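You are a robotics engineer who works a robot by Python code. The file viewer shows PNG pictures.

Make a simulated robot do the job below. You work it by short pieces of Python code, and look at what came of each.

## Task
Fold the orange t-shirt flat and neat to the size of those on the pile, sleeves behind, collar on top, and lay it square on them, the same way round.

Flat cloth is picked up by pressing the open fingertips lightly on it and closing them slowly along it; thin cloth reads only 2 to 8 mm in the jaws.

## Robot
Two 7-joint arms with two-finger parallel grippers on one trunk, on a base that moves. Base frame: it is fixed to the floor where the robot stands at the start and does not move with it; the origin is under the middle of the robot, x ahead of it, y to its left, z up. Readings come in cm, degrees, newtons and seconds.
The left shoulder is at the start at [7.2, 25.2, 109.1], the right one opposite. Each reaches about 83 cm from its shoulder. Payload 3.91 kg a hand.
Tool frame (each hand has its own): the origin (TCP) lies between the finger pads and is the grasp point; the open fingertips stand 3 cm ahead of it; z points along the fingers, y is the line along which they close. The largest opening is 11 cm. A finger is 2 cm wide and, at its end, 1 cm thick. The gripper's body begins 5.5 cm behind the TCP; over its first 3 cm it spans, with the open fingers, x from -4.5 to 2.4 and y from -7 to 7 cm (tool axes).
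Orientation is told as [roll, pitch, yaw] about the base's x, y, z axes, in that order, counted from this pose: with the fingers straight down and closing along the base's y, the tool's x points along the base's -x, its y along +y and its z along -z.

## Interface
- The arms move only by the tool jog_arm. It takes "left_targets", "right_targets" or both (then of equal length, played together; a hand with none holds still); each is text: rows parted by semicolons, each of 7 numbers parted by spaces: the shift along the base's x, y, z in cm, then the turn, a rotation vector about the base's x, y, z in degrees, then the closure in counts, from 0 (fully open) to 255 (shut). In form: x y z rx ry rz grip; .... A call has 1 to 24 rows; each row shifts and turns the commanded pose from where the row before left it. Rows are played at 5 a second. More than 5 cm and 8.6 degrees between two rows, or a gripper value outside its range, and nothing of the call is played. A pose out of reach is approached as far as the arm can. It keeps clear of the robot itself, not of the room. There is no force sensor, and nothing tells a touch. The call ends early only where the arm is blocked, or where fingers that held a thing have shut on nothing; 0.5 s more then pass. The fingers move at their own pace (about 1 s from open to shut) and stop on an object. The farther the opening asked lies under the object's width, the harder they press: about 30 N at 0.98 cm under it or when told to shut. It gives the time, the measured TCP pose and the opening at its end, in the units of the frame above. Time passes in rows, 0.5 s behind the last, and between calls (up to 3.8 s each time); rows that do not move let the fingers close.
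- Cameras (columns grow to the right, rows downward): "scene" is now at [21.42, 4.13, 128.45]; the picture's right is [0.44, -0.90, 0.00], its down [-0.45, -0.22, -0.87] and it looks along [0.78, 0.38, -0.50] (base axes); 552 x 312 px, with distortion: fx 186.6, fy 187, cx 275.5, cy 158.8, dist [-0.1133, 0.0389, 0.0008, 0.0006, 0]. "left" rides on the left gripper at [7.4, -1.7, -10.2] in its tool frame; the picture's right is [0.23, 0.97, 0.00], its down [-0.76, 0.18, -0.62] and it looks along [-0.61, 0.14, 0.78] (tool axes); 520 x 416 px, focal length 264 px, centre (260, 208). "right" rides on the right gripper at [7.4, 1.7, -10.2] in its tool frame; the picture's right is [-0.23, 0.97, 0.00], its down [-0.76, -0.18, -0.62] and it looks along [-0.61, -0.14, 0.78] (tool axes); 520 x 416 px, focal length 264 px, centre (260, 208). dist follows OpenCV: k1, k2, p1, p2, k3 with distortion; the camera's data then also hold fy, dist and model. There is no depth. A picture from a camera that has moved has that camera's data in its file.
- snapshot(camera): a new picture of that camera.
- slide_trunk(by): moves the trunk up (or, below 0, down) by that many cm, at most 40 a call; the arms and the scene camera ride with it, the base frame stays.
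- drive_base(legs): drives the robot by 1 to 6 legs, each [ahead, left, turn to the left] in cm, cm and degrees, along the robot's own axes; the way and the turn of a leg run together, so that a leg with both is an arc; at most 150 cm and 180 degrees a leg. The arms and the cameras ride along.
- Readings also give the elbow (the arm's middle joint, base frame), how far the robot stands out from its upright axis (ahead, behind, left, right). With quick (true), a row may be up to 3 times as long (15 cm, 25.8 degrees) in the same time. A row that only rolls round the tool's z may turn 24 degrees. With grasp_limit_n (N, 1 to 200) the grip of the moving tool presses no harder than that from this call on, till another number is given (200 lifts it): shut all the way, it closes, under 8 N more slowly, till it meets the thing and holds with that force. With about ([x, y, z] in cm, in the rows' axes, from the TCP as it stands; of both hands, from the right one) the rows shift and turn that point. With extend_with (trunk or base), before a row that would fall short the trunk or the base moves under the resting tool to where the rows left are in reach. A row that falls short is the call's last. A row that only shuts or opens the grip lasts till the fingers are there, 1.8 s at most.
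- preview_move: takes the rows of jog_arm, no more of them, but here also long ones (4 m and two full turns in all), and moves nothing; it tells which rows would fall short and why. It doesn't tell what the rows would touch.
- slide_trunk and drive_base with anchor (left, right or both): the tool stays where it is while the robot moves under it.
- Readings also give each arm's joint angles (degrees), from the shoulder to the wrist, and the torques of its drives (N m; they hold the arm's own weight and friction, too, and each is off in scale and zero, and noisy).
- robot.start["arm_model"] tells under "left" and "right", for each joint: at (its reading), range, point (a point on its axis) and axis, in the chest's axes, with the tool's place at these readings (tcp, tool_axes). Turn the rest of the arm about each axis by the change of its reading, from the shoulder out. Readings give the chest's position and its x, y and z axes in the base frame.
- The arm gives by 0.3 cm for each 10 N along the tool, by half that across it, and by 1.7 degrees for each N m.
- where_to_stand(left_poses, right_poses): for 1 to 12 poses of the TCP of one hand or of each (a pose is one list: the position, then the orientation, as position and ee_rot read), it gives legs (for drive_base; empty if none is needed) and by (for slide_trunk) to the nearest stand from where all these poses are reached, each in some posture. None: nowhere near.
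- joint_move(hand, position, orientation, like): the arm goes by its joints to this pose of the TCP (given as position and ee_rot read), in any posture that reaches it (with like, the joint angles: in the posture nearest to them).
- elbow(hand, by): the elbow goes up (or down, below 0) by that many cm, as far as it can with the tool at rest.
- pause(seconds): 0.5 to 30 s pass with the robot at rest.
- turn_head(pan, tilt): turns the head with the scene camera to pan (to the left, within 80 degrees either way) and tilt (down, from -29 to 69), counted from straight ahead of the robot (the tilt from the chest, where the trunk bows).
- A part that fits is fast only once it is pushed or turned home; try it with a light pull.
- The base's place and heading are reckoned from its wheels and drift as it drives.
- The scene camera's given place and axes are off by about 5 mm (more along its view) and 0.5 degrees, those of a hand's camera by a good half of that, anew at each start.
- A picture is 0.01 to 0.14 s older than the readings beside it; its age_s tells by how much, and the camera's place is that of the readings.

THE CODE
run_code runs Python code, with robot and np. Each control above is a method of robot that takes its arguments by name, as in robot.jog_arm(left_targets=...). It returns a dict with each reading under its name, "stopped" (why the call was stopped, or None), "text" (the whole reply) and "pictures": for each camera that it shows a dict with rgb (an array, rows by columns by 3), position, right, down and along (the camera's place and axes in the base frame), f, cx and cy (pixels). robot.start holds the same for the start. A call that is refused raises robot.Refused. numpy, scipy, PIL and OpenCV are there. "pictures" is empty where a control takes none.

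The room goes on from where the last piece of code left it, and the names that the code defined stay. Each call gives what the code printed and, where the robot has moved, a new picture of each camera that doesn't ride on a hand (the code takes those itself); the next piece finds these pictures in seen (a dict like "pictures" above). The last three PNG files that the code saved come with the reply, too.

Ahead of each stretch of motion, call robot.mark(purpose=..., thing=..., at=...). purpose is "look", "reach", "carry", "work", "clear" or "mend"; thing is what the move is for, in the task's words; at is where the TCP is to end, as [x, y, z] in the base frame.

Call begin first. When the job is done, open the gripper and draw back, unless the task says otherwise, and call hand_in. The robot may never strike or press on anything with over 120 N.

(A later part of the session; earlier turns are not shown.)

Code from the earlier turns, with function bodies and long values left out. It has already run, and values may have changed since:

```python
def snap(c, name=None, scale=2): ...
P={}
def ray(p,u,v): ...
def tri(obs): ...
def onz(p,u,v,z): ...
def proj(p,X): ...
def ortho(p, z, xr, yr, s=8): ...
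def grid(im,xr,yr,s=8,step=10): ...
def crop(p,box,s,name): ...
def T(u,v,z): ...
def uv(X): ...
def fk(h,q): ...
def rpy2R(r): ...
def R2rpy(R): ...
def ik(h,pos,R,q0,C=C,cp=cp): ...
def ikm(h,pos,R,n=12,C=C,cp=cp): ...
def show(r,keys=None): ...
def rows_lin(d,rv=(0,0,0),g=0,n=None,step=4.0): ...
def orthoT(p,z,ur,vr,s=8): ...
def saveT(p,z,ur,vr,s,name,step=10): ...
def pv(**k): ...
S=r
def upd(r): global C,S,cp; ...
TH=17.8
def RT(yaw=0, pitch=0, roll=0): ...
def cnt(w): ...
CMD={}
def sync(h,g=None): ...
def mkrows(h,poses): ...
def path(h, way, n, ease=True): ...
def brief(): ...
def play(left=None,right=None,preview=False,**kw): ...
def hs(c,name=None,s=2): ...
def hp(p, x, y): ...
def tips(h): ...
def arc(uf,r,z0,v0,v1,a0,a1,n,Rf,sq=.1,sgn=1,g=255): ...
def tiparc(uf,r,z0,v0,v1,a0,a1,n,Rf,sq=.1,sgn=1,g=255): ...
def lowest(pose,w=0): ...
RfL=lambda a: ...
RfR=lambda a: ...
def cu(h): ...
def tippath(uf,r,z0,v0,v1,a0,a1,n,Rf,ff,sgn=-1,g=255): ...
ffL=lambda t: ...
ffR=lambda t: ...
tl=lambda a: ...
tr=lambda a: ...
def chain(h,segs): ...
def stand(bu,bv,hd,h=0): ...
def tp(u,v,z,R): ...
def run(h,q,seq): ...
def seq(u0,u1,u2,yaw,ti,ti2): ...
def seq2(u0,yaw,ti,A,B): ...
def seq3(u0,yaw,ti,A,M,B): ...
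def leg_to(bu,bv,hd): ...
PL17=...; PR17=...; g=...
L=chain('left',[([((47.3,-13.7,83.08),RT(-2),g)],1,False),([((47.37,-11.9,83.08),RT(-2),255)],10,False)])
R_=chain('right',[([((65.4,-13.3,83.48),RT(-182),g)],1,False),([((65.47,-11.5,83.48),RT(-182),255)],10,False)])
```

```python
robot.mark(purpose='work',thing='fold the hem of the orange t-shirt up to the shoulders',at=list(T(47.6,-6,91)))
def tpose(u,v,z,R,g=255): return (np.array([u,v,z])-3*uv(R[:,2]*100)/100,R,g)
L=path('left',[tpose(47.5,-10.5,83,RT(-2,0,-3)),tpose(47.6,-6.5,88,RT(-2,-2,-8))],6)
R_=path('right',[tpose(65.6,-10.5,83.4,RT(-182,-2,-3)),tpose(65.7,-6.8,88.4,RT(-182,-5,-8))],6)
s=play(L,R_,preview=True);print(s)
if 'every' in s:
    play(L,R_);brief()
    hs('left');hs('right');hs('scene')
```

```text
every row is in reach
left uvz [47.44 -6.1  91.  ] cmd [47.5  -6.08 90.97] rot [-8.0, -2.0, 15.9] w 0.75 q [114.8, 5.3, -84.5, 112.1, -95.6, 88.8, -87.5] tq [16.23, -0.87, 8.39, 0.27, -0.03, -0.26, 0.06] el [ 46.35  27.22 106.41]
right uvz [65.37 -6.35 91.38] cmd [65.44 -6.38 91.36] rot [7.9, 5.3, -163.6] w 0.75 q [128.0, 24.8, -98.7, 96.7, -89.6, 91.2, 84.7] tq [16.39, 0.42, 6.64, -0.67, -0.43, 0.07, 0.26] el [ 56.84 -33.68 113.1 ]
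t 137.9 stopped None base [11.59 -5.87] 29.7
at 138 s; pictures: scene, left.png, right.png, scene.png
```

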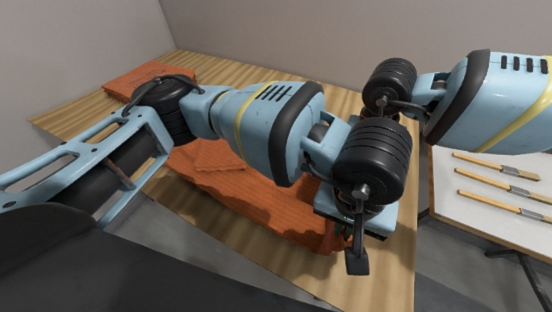

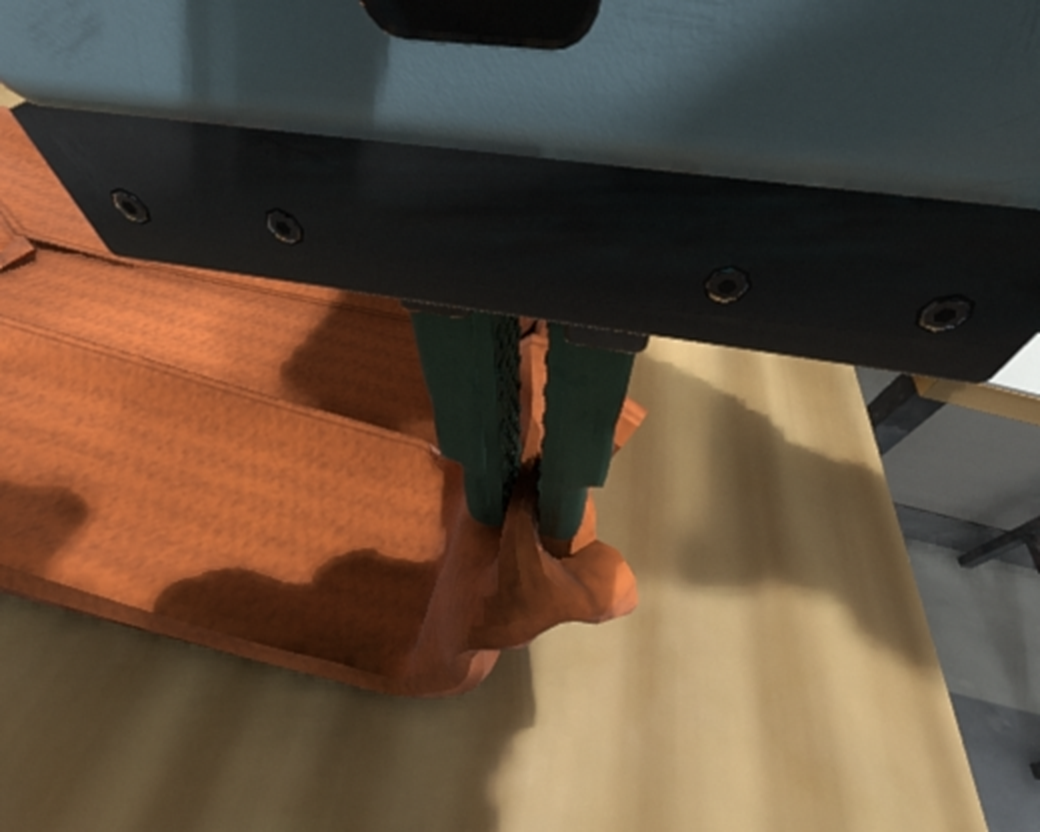

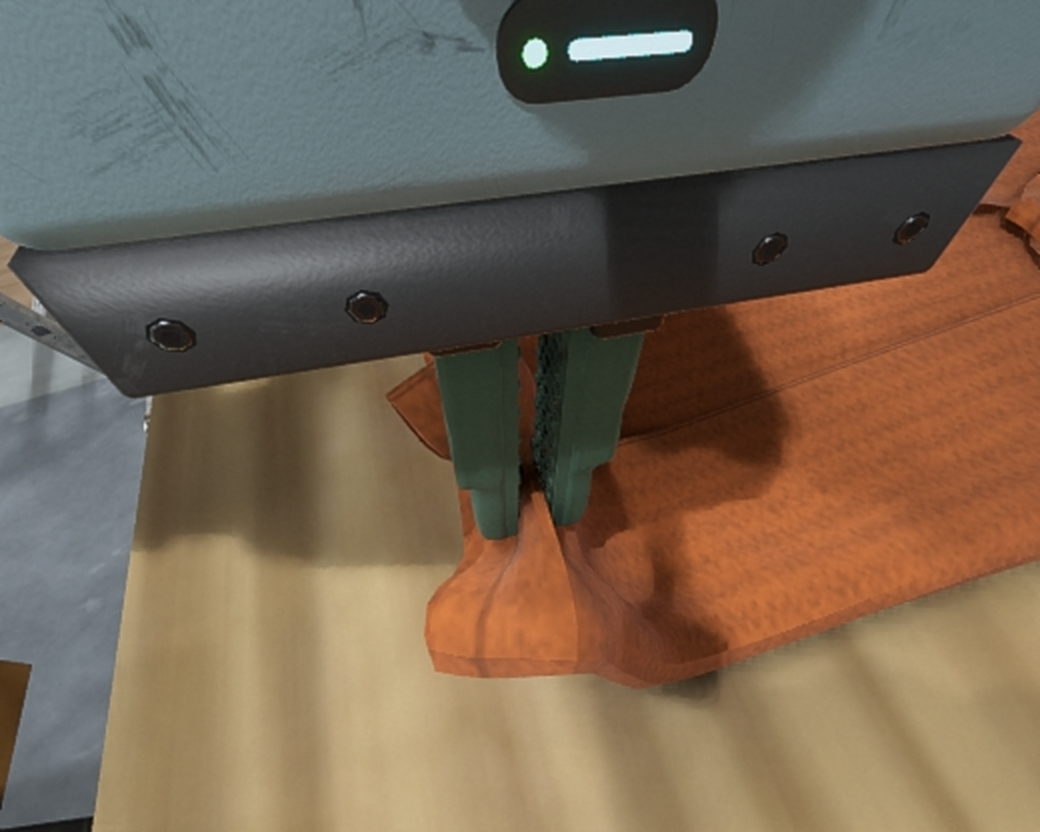

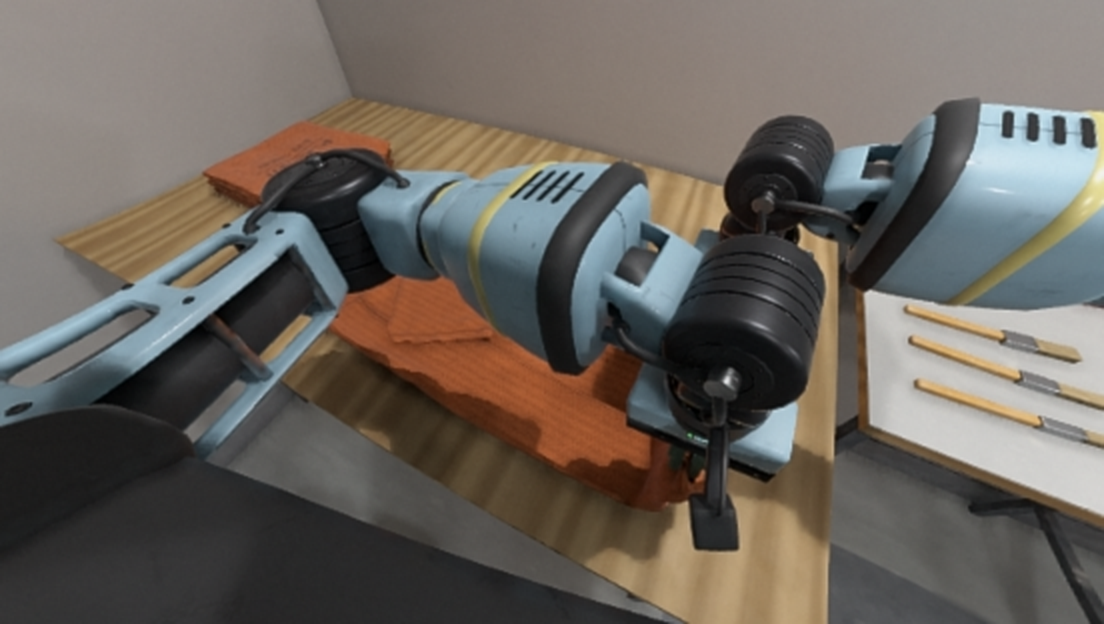

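```python
L=path('left',[tpose(47.85,0.5,95,RT(-2,-4,-14)),tpose(48.05,6.5,100,RT(-2,-6,-18))],8)
R_=path('right',[tpose(65.95,0.0,95.4,RT(-182,-8,-14)),tpose(66.15,5.9,100.4,RT(-182,-11,-18))],8)
s=play(L,R_,preview=True);print(s)
if 'every' in s:
    play(L,R_);brief()
    hs('left','l0.png')
    if not S['stopped']:
        b=uv(list(S['robot x, y, heading'][:2])+[0]);lg=leg_to(b[0]+.66,b[1]+17,S['robot x, y, heading'][2]-TH);print(lg)
        upd(robot.drive_base(legs=[lg]));sync('left');sync('right');brief()
    hs('left');hs('right');hs('scene')
```

```text
every row is in reach
left uvz [ 47.74   7.36 102.89] cmd [ 47.74   7.42 102.84] rot [-18.1, -6.4, 17.6] w 0.75 q [119.1, 32.0, -65.6, 125.4, -80.6, 91.1, -98.2] tq [15.1, -0.45, 6.83, -1.68, -0.16, -0.43, 0.15] el [ 39.77  41.43 109.8 ]
right uvz [ 65.47   6.84 103.2 ] cmd [ 65.58   6.81 103.2 ] rot [18.0, 10.9, -160.5] w 0.72 q [141.2, -4.9, -100.4, 64.2, -80.6, 103.8, 77.0] tq [16.85, 4.41, 5.41, -2.48, -0.55, 0.19, 0.18] el [ 53.11 -17.05 120.4 ]
t 140.0 stopped None base [11.59 -5.87] 29.7
[4.15, 16.5, 0.0]
left uvz [ 48.46  24.69 102.85] cmd [ 48.46  24.69 102.85] rot [-18.0, -6.3, 17.7] w 0.75 q [119.0, 32.1, -65.6, 125.5, -80.6, 91.2, -98.1] tq [15.69, 0.14, 7.27, -1.43, -0.09, -0.54, 0.08] el [ 40.35  58.66 109.79]
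right uvz [ 66.24  24.14 103.18] cmd [ 66.24  24.14 103.18] rot [17.9, 10.9, -160.4] w 0.72 q [141.2, -4.8, -100.3, 64.3, -80.7, 103.7, 77.1] tq [16.75, 3.14, 4.91, -2.31, -0.45, 0.35, 0.05] el [ 53.97   0.22 120.39]
t 143.0 stopped None base [12.83 11.14] 29.6
at 144 s; pictures: scene, left.png, right.png, scene.png
```

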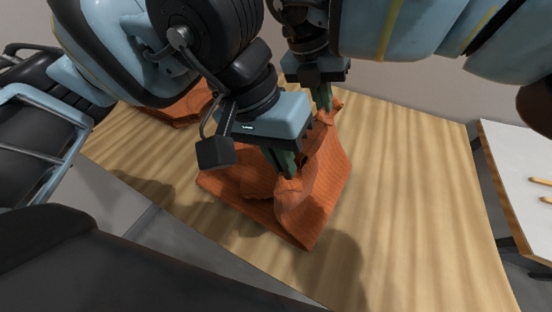

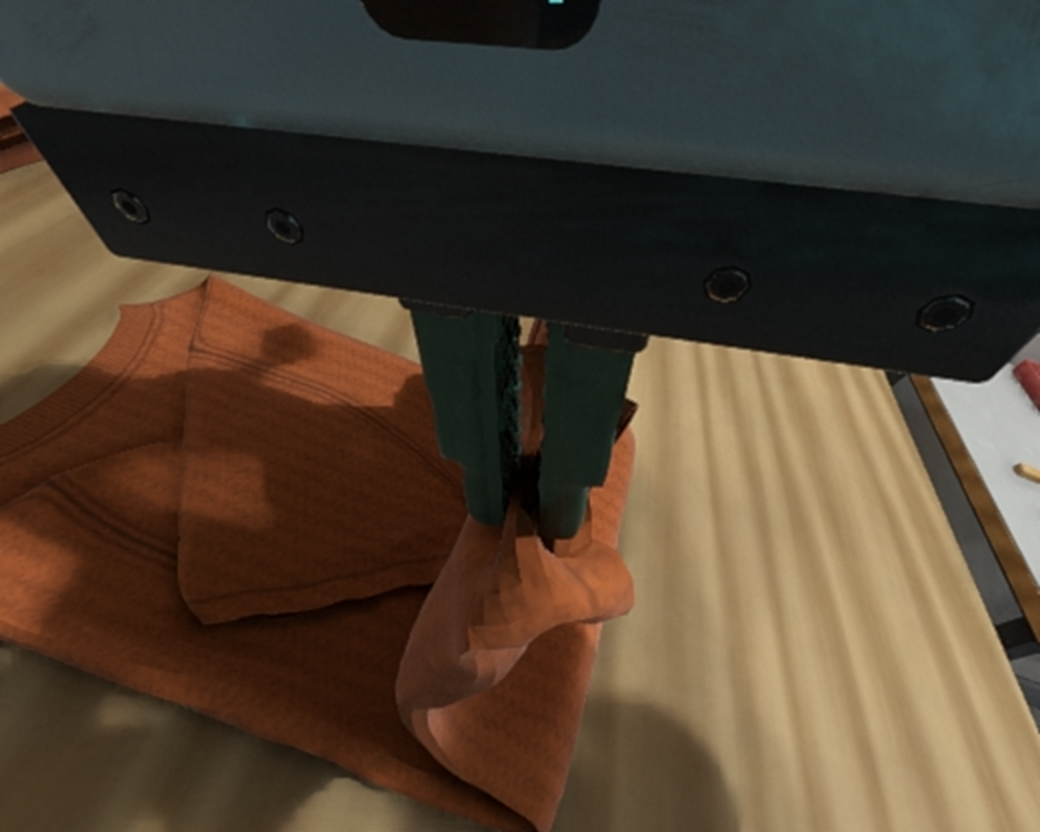

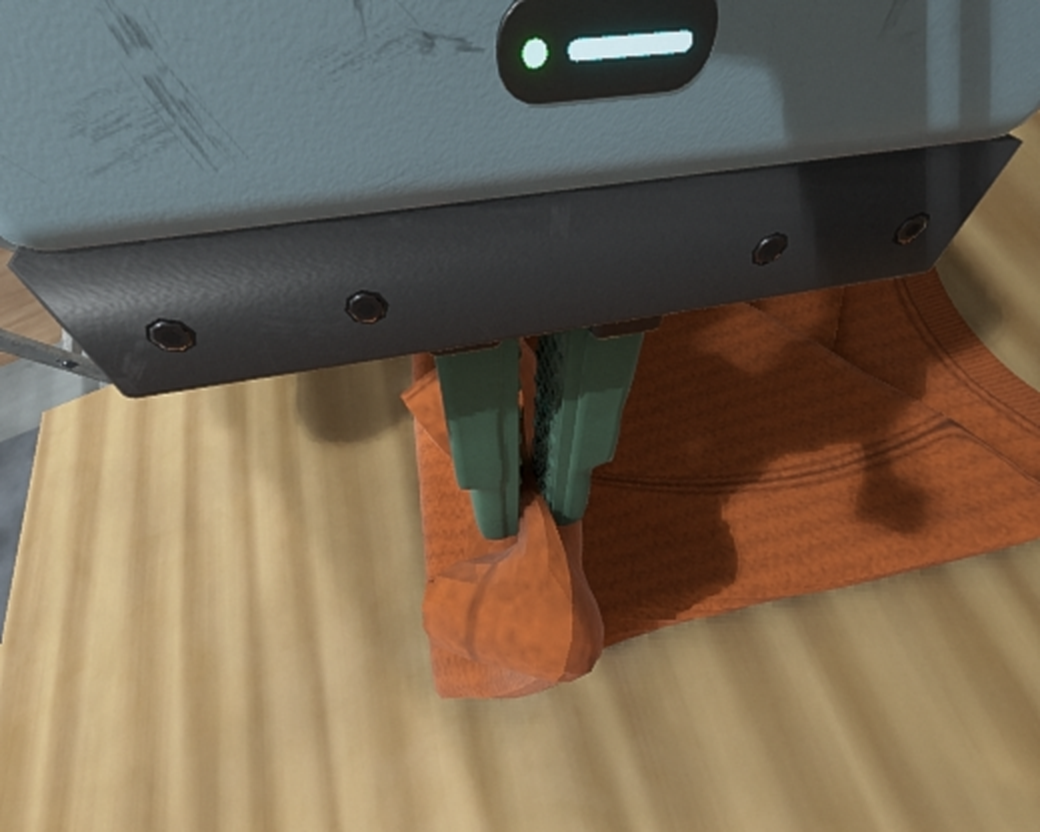

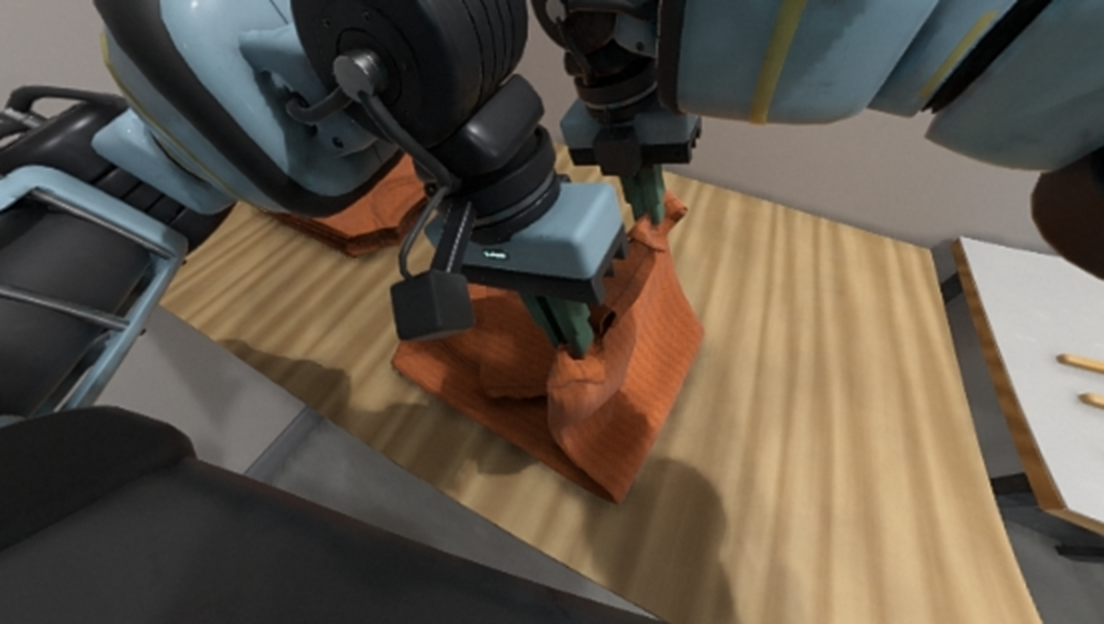

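```python
lg=leg_to(14,31,18);print(lg)
upd(robot.drive_base(legs=[lg],anchor='both'));sync('left');sync('right');brief()
PL18=hs('left');PR18=hs('right');hs('scene');saveT(P['scene'],80.8,(25,85),(-10,70),12,'scene.png',5)
print([uv(onz(PL18,*hp(PL18,*a),80.3)) for a in [(121,306),(210,277)]])
```

```text
[6.24, 18.9, 6.2]
left uvz [ 48.43  24.75 102.89] cmd [ 48.43  24.75 102.89] rot [-18.0, -6.6, 17.9] w 0.75 q [124.3, -2.8, -72.7, 107.6, -88.6, 87.5, -86.8] tq [15.0, 1.01, 8.33, -0.52, -0.13, -0.49, 0.09] el [ 45.94  60.35 112.39]
right uvz [ 66.23  24.32 103.21] cmd [ 66.23  24.32 103.21] rot [18.1, 11.1, -160.2] w 0.72 q [146.6, 33.3, -102.3, 106.2, -80.8, 103.8, 85.8] tq [14.39, -0.81, 6.69, -2.13, -0.39, 0.28, 0.07] el [ 58.25  -0.43 121.6 ]
t 148.4 stopped None base [14.03 28.29] 35.0
[array([66.5 , 51.92, 80.3 ]), array([72.74, 49.12, 80.3 ])]
at 148 s; pictures: scene, left.png, right.png, scene.png
```

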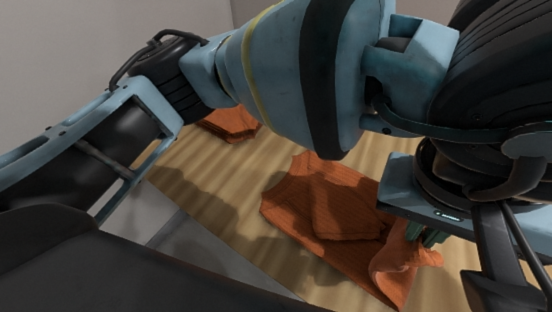

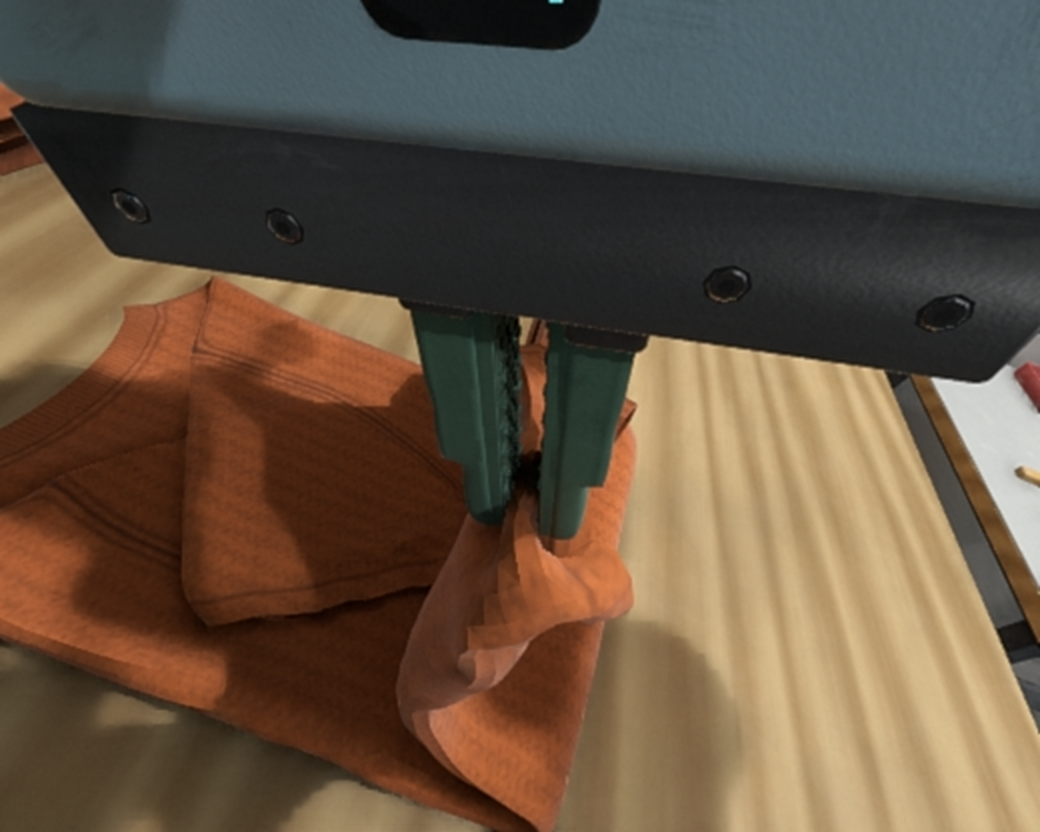

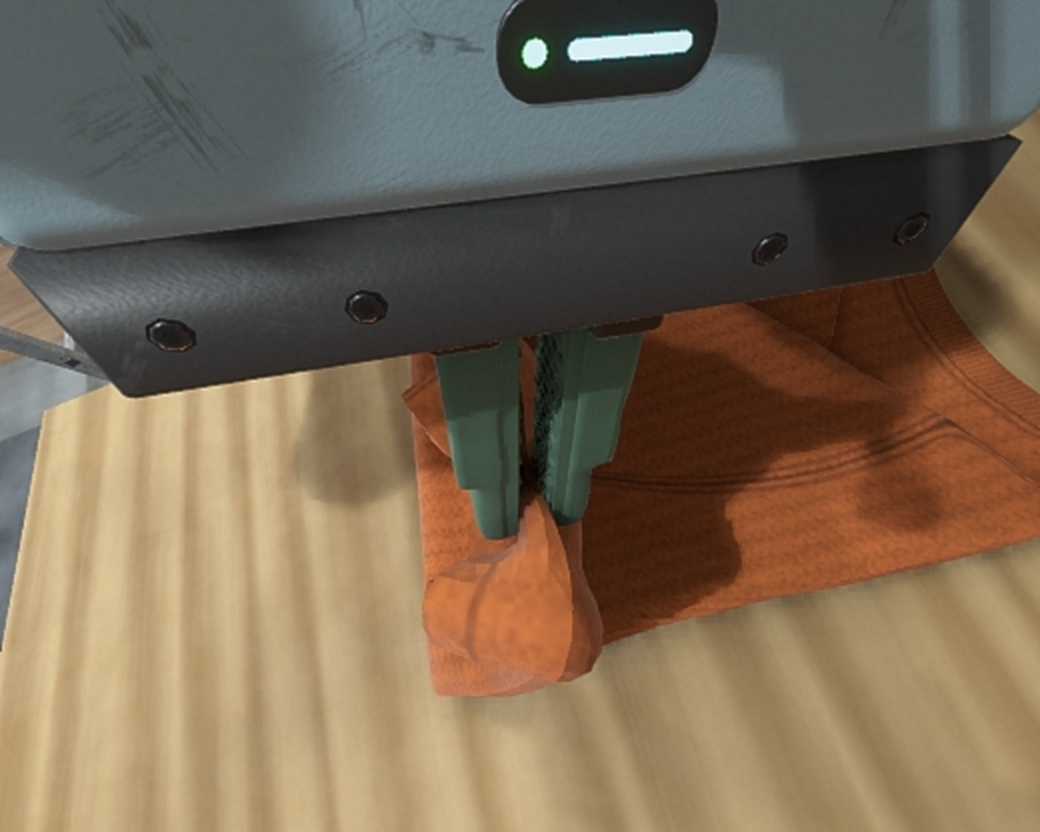

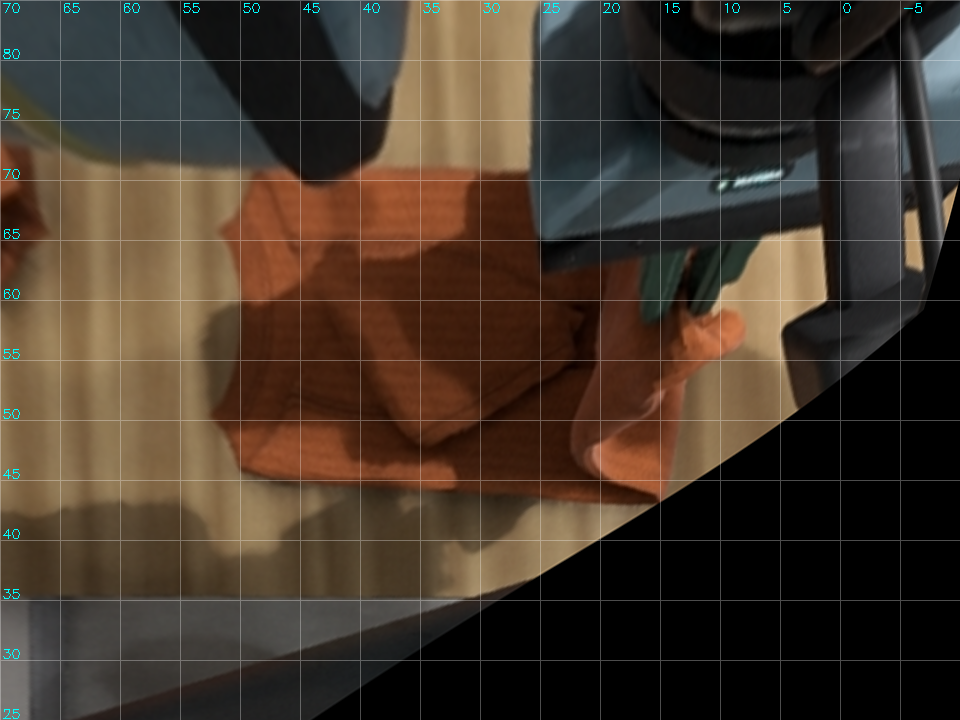

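```python
for z in [80.5,81.5]:
    print(z,'L',[uv(onz(PL18,*hp(PL18,*a),z))[:2] for a in [(553,831),(580,720),(603,625),(636,450),(125,307),(212,277)]])
    print(z,'R',[uv(onz(PR18,*hp(PR18,*a),z))[:2] for a in [(437,696),(424,560),(413,360),(640,633),(1039,540)]])
def layseq(vend,zend,roll,tiR):
    L=path('left',[tpose(48.9,30,95.5,RT(-2,-6,-32)),tpose(49.2,35.5,90,RT(-2,-6,roll+4)),tpose(49.4,vend,zend,RT(-2,-6,roll))],12)
    R_=path('right',[tpose(66.9,29.6,95.9,RT(-182,-12,-32)),tpose(67.2,35,90.4,RT(-182,tiR,roll+4)),tpose(67.4,vend-.6,zend+.4,RT(-182,tiR,roll))],12)
    return L,R_
for roll,ti in [(-55,-14),(-50,-14),(-45,-14),(-55,-18),(-40,-12)]:
    L,R_=layseq(38.5,86,roll,ti);print(roll,ti,play(L,R_,preview=True),lowest(L[-1]),lowest(R_[-1]))
```

```text
80.5 L [array([44.13, 14.17]), array([49.51, 13.32]), array([55.5, 12.4]), array([71.93, 10.68]), array([66.39, 51.5 ]), array([72.61, 48.86])]
80.5 R [array([70.82, 11.52]), array([62.51, 12.19]), array([46.58, 14.18]), array([70.63, 24.57]), array([71.75, 46.03])]
81.5 L [array([43.99, 14.55]), array([49.2 , 13.74]), array([55.01, 12.83]), array([70.92, 11.17]), array([65.56, 50.71]), array([71.59, 48.15])]
81.5 R [array([70.84, 11.95]), array([62.77, 12.6 ]), array([47.31, 14.52]), array([70.66, 24.62]), array([71.74, 45.45])]
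-55 -14 right hand would fall short: row 11, 12 (row 11: the arm would meet the robot's body; short by 1.4 cm and 1.0 degrees; no clear posture reaches the last pose from here; it does with the base 7.1 cm ahead and 7.1 to the left; it does with the tool turned by [26.0, 14.0, 5.0] degrees about the base axes; with extend_with the robot looks for a place from which the rows are in reach) 84.92024864035002 84.6811019477376
-50 -14 every row is in reach 85.86591482396281 85.5607129872468
-45 -14 every row is in reach 86.81219785378777 86.44655170849948
-55 -18 right hand would fall short: row 11, 12 (row 11: the arm would meet the robot's body; short by 0.6 cm and 0.0 degrees; no clear posture reaches the last pose from here; it does with the base 7.1 cm ahead and 7.1 to the left; it does with the tool turned by [25.0, 15.0, 6.0] degrees about the base axes; with extend_with the robot looks for a place from which the rows are in reach) 84.92024864035002 84.4237368694509
-40 -12 every row is in reach 87.75245489733823 87.4939867373167
at 148 s; pictures: scene
```

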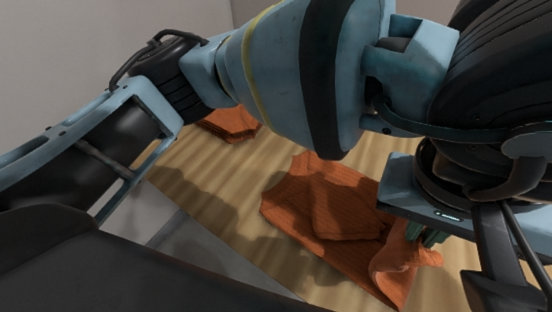

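```python
L,R_=layseq(38.5,86,-50,-14)
robot.mark(purpose='work',thing='fold the hem of the orange t-shirt up to the shoulders',at=list(L[-1][0].round(1)))
play(L,R_);brief()
PL19=hs('left');PR19=hs('right');hs('scene')
```

```text
left uvz [49.07 40.77 87.82] cmd [49.09 40.79 87.92] rot [-50.2, -5.2, 21.3] w 0.75 q [85.8, 40.0, -68.8, 124.5, -92.3, 55.8, -123.4] tq [14.57, 1.1, 7.38, 3.0, 0.24, -0.81, 0.16] el [29.48 80.12 94.6 ]
right uvz [66.66 40.12 88.25] cmd [66.67 40.13 88.27] rot [50.7, 10.6, -152.4] w 0.66 q [126.4, -14.0, -120.8, 57.3, -88.5, 113.6, 77.0] tq [17.58, 2.08, 4.27, -2.39, -0.52, 0.64, 0.2] el [ 55.13  26.2  111.01]
t 151.3 stopped None base [14.03 28.3 ] 35.0
at 153 s; pictures: scene, left.png, right.png, scene.png
```

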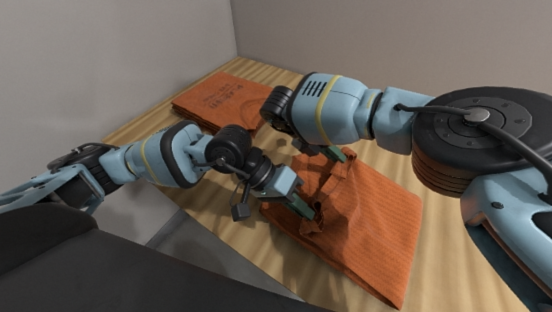

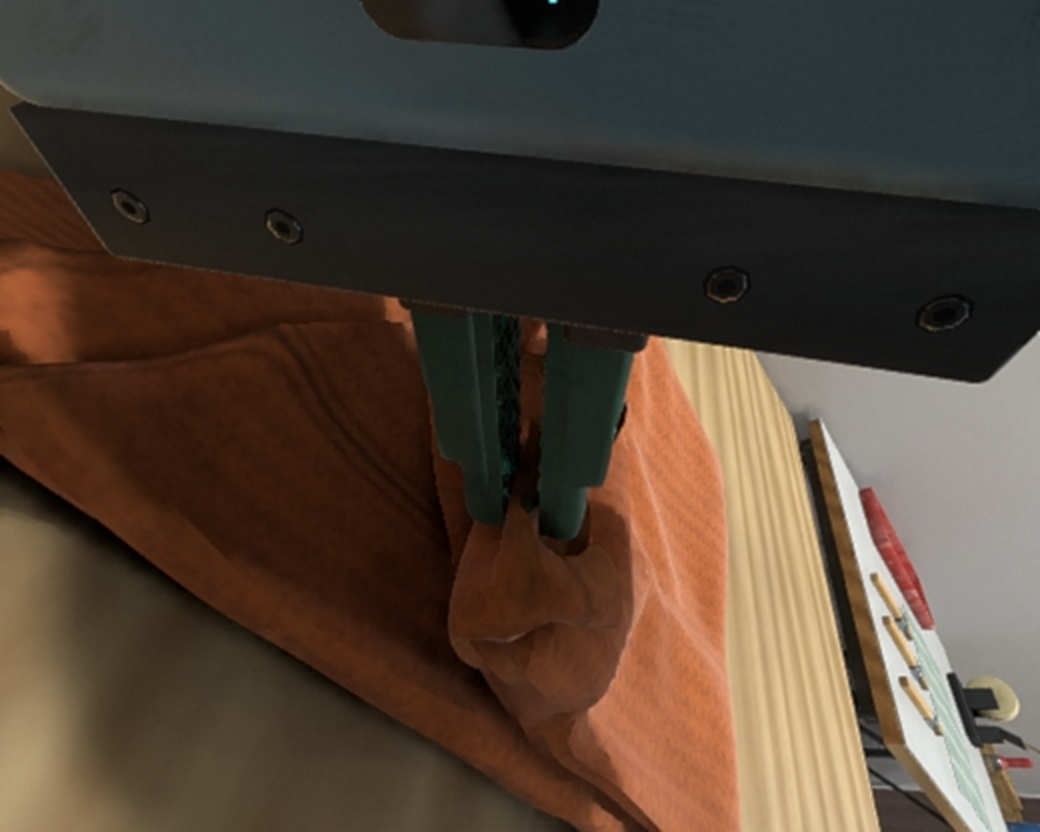

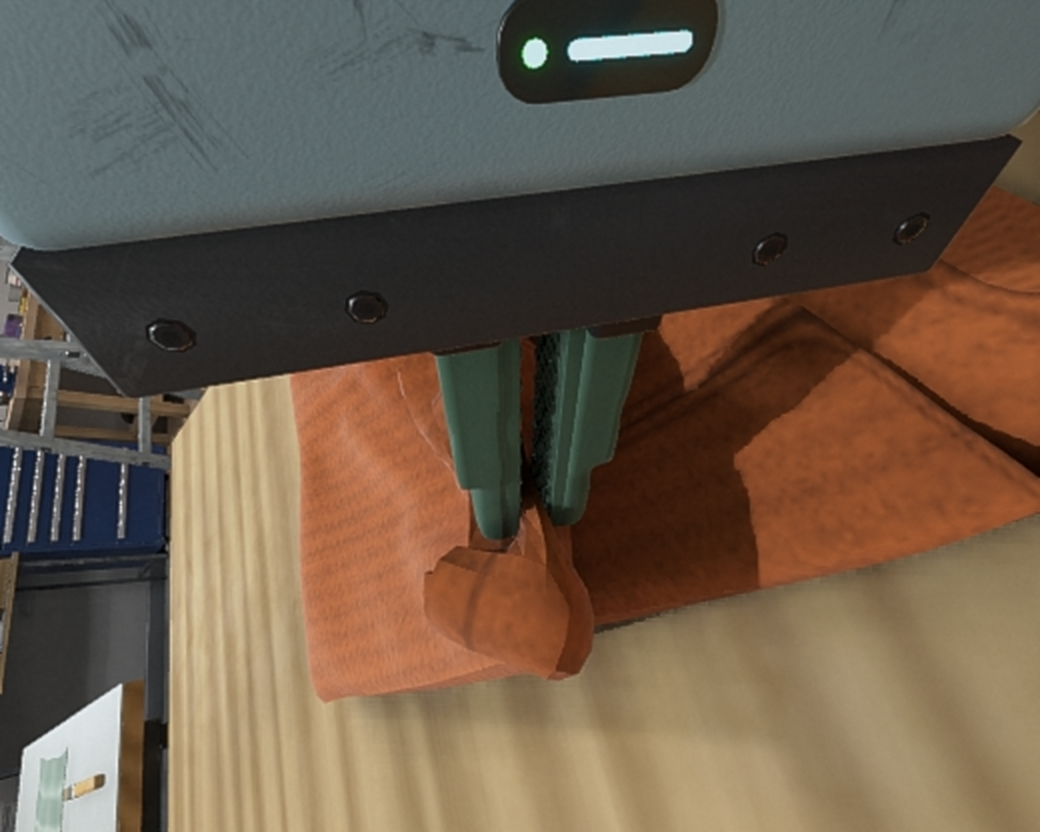

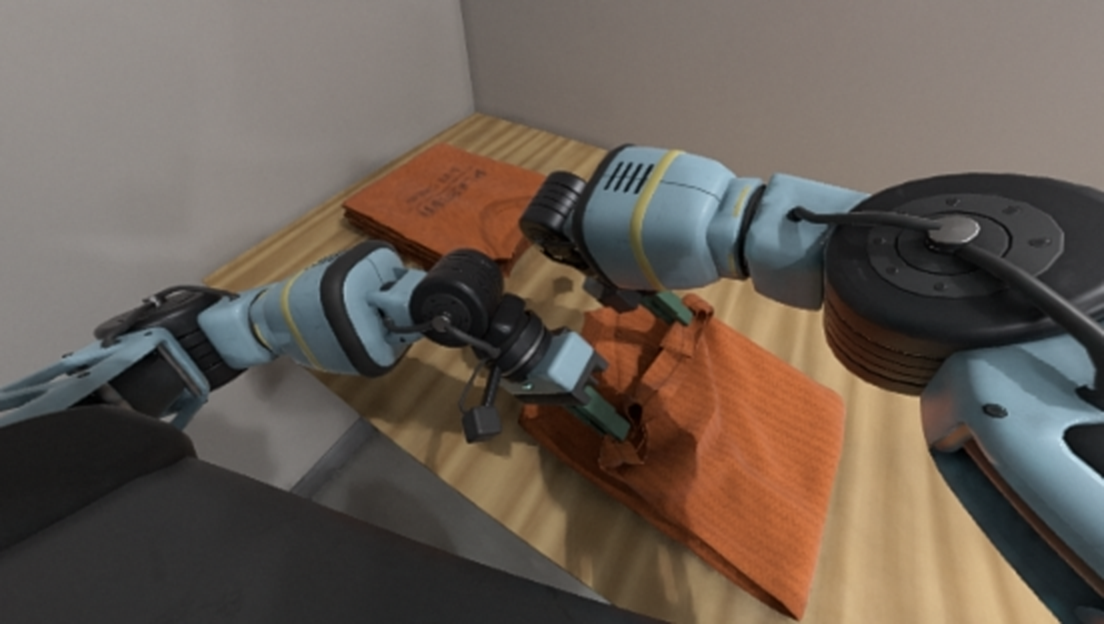

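```python
saveT(P['scene'],81.2,(35,80),(5,60),18,'o1.png',5)
crop(P['scene'],(270,135,430,312),6,'c1.png')
```

```text
at 153 s; pictures: o1.png, c1.png
```

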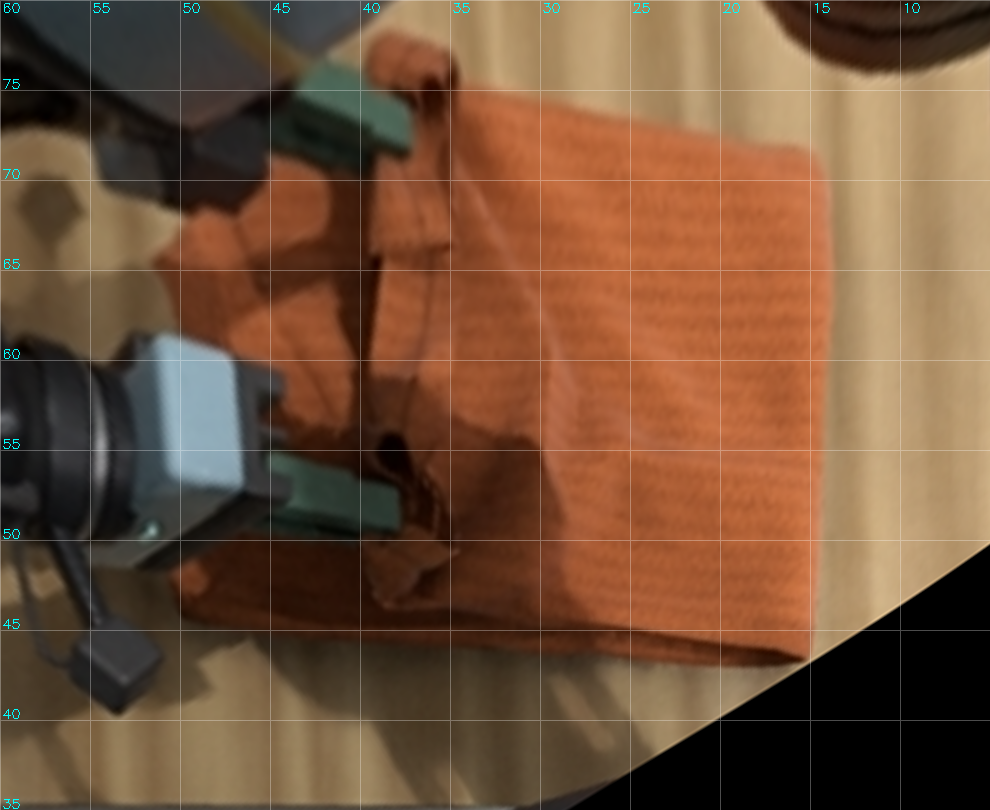

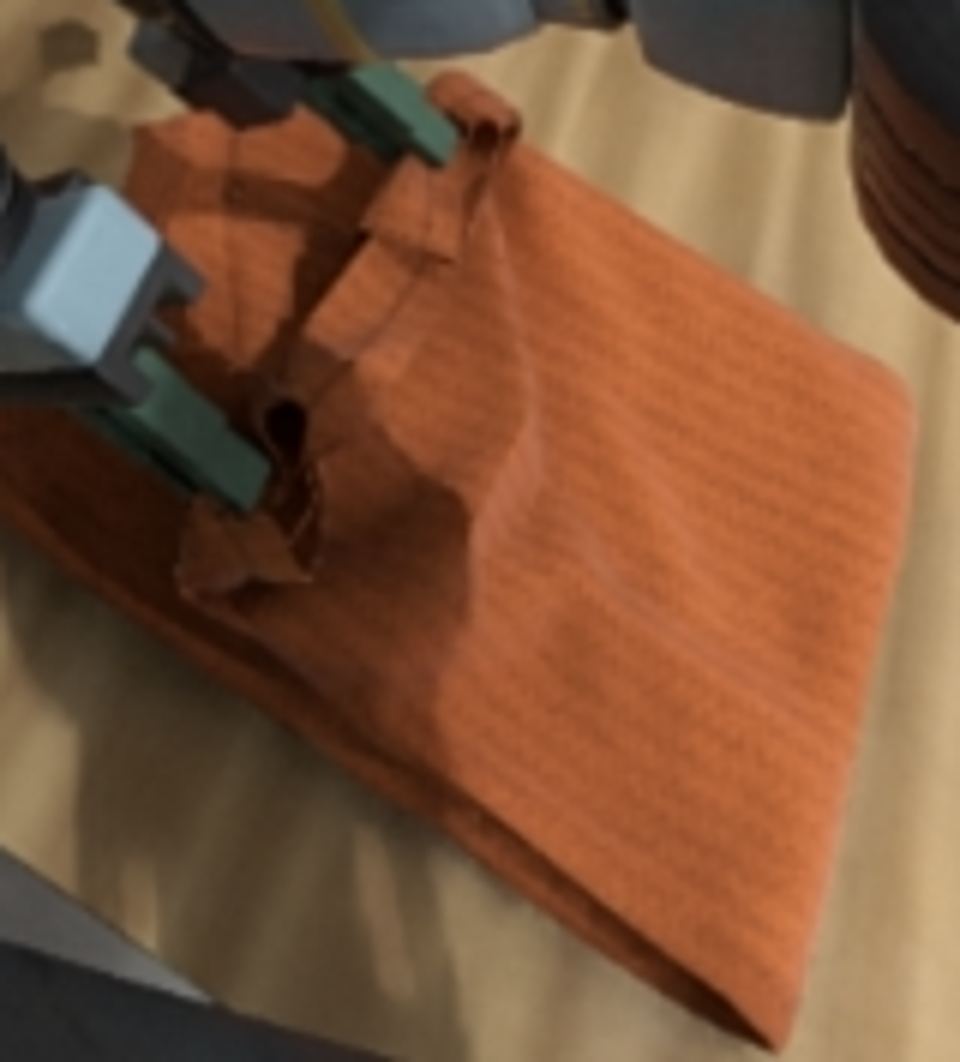

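```python
L=path('left',[tpose(49.4,41.2,85,RT(-2,-6,-50))],3)
R_=path('right',[tpose(67.4,39.0,85.2,RT(-182,-14,-49))],3)
s=play(L,R_,preview=True);print(s,lowest(L[-1]),lowest(R_[-1]))
if 'every' in s:
    play(L,R_);brief()
    hs('scene');saveT(P['scene'],81.2,(35,80),(5,60),18,'o1.png',5)
    robot.mark(purpose='clear',thing='hem of the orange t-shirt',at=list(T(49,46,93)))
    g=cnt(3.2)
    L=[(CMD['left']['p'],CMD['left']['R'],g)];R_=[(CMD['right']['p'],CMD['right']['R'],g)]
    sv={h:dict(CMD[h]) for h in CMD};CMD['left']['g']=CMD['right']['g']=g
    L+=path('left',[tpose(49.4,45,86.5,RT(-2,-6,-42),g),tpose(49.4,46,91,RT(-2,-4,-20),g)],6)
    R_+=path('right',[tpose(67.4,42.5,86.8,RT(-182,-13,-40),g),tpose(67.4,44,91.5,RT(-182,-8,-18),g)],6)
    CMD.update(sv)
    s=play(L,R_,preview=True);print(s)
    if 'every' in s:
        play(L,R_);brief()
        hs('left');hs('right');P['scene']=robot.snapshot(camera='scene')['pictures']['scene'];saveT(P['scene'],81.2,(35,80),(5,60),18,'o2.png',5)
```

```text
every row is in reach 84.86591482396281 84.53765865558655
left uvz [49.06 43.43 86.89] cmd [49.09 43.49 86.92] rot [-50.1, -5.1, 21.3] w 0.75 q [85.0, 44.2, -68.7, 123.6, -88.2, 55.0, -129.5] tq [14.05, 2.63, 7.47, 3.26, 0.27, -0.76, 0.1] el [27.52 81.48 95.2 ]
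right uvz [66.69 41.16 87.09] cmd [66.67 41.2  87.11] rot [49.9, 10.5, -152.7] w 0.66 q [122.3, -15.2, -117.4, 52.7, -93.6, 115.0, 75.5] tq [17.39, 1.26, 3.4, -2.17, -0.47, 0.59, 0.17] el [ 54.82  26.81 109.  ]
t 158.1 stopped None base [14.03 28.3 ] 35.0
every row is in reach
left uvz [49.19 47.07 93.86] cmd [49.19 47.02 93.81] rot [-19.7, -4.7, 17.4] w 3.15 q [108.2, 37.3, -71.4, 125.4, -88.7, 84.6, -111.9] tq [15.5, 0.34, 7.37, 0.17, 0.0, -0.46, 0.07] el [ 34.39  80.25 104.02]
right uvz [66.9  44.87 94.34] cmd [66.98 44.92 94.33] rot [17.8, 8.3, -161.7] w 3.18 q [130.7, -2.3, -100.3, 65.9, -86.3, 101.4, 84.1] tq [17.04, 2.12, 5.78, -1.42, -0.26, 0.19, 0.18] el [ 58.07  20.53 114.39]
t 160.4 stopped None base [14.03 28.3 ] 35.0
at 160 s; pictures: scene, left.png, right.png, o2.png
```

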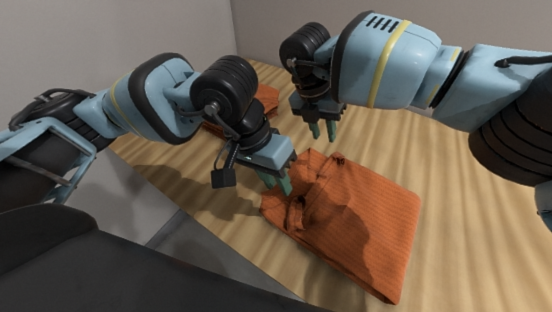

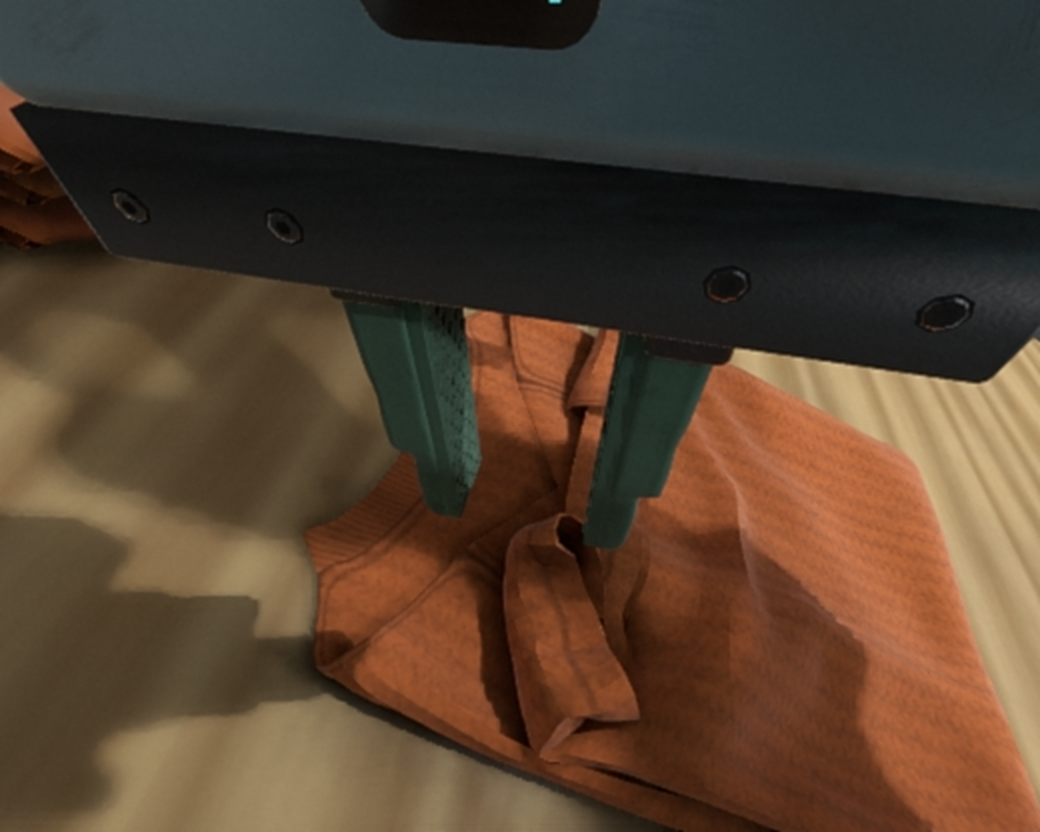

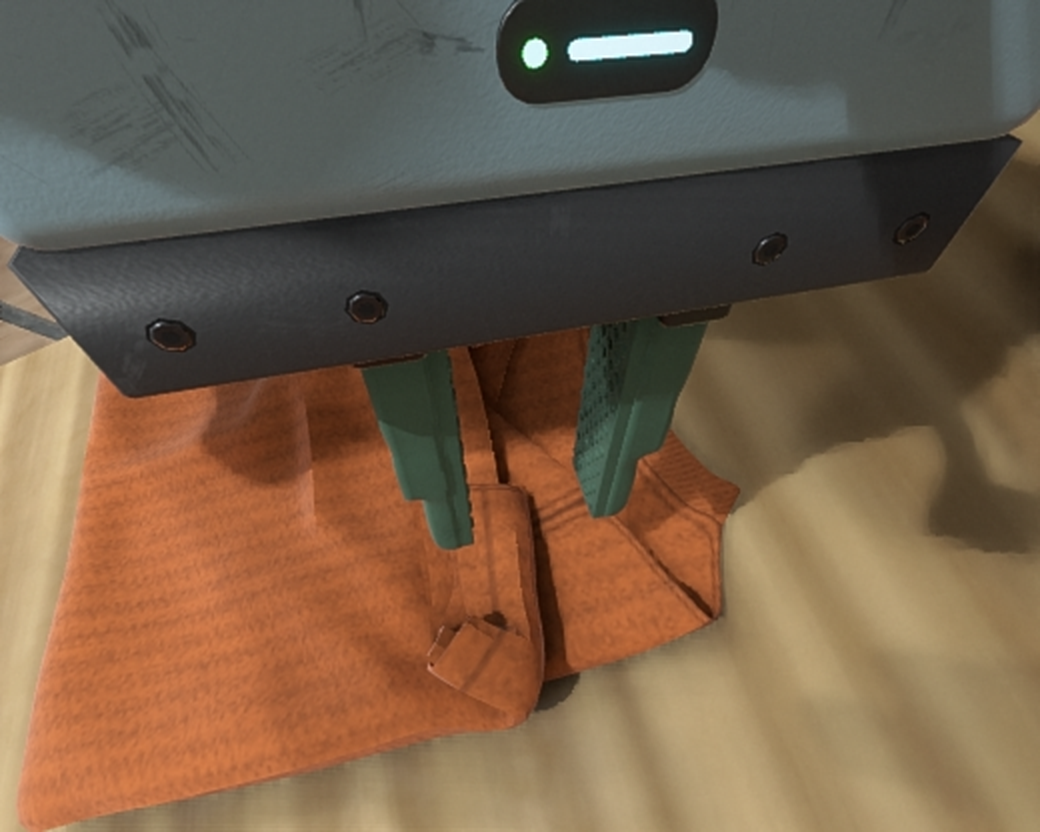

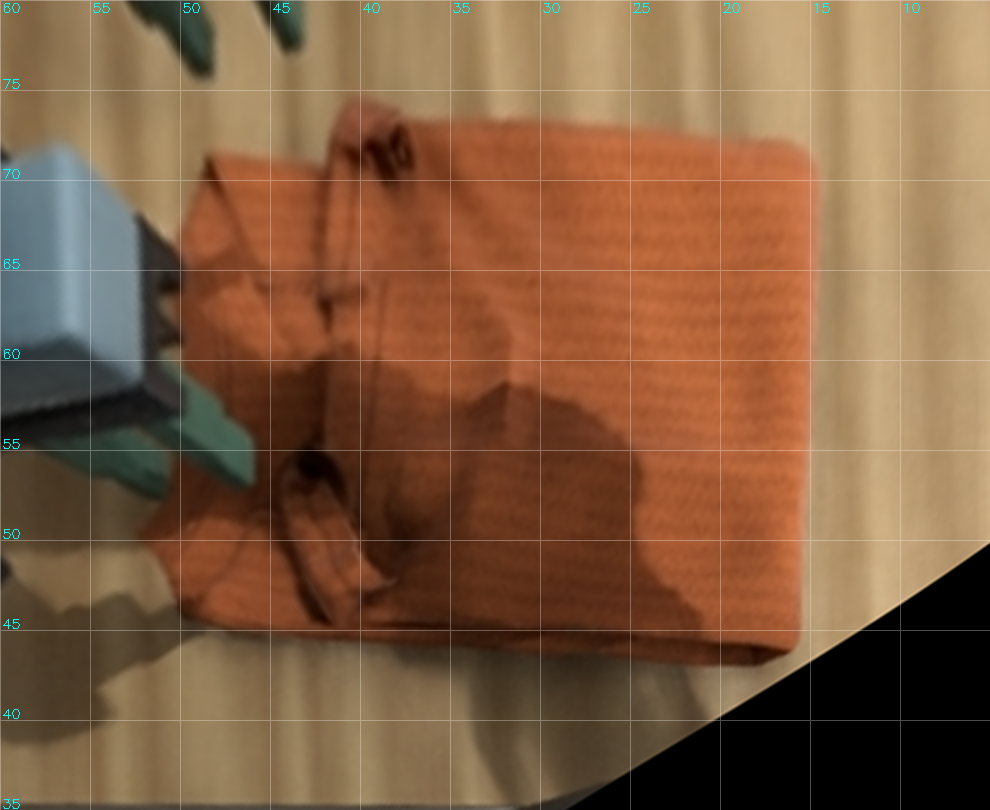

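```python
PL20=P['left'];PR20=P['right'];PS20=P['scene']
print(uv(onz(PL20,*hp(PL20,638,718),82.5)),uv(onz(PL20,*hp(PL20,541,757),82)),uv(onz(PR20,*hp(PR20,428,668),83)),uv(onz(PR20,*hp(PR20,540,690),82)))
robot.mark(purpose='mend',thing='folded-back hem of the orange t-shirt',at=list(T(48.8,34,84.2)))
g=cnt(0.9)
L=path('left',[((48.8,35,91),RT(-2,0,0),g),((48.8,33.8,88),RT(-2,0,2),g),((48.8,33.8,84.1),RT(-2,0,2),g)],10)
R_=path('right',[((68.6,34,91),RT(-182,0,0),g),((68.6,32.8,88),RT(-182,0,2),g),((68.6,32.8,84.35),RT(-182,0,2),g)],10)
s=play(L,R_,preview=True);print(s)
if 'every' in s:
    play(L,R_);brief()
    hs('left');hs('right')
```

```text
[47.29 37.17 82.5 ] [45.09 40.82 82.  ] [69.85 36.8  83.  ] [71.85 40.97 82.  ]
every row is in reach
left uvz [48.75 33.78 84.1 ] cmd [48.8 33.8 84.1] rot [2.1, 0.1, 15.8] w 0.9 q [109.9, 3.5, -91.5, 108.8, -100.7, 93.5, -93.9] tq [15.77, -1.57, 7.96, 1.34, -0.01, -0.21, 0.13] el [ 44.79  63.65 102.9 ]
right uvz [68.59 32.82 84.38] cmd [68.6  32.8  84.35] rot [-1.9, -0.1, -164.1] w 0.96 q [118.7, 29.5, -97.3, 93.7, -91.7, 80.1, 83.6] tq [15.6, -0.06, 6.59, 0.34, -0.1, -0.16, 0.16] el [ 61.23   2.61 107.79]
t 162.8 stopped None base [14.03 28.3 ] 35.0
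at 164 s; pictures: scene, left.png, right.png
```

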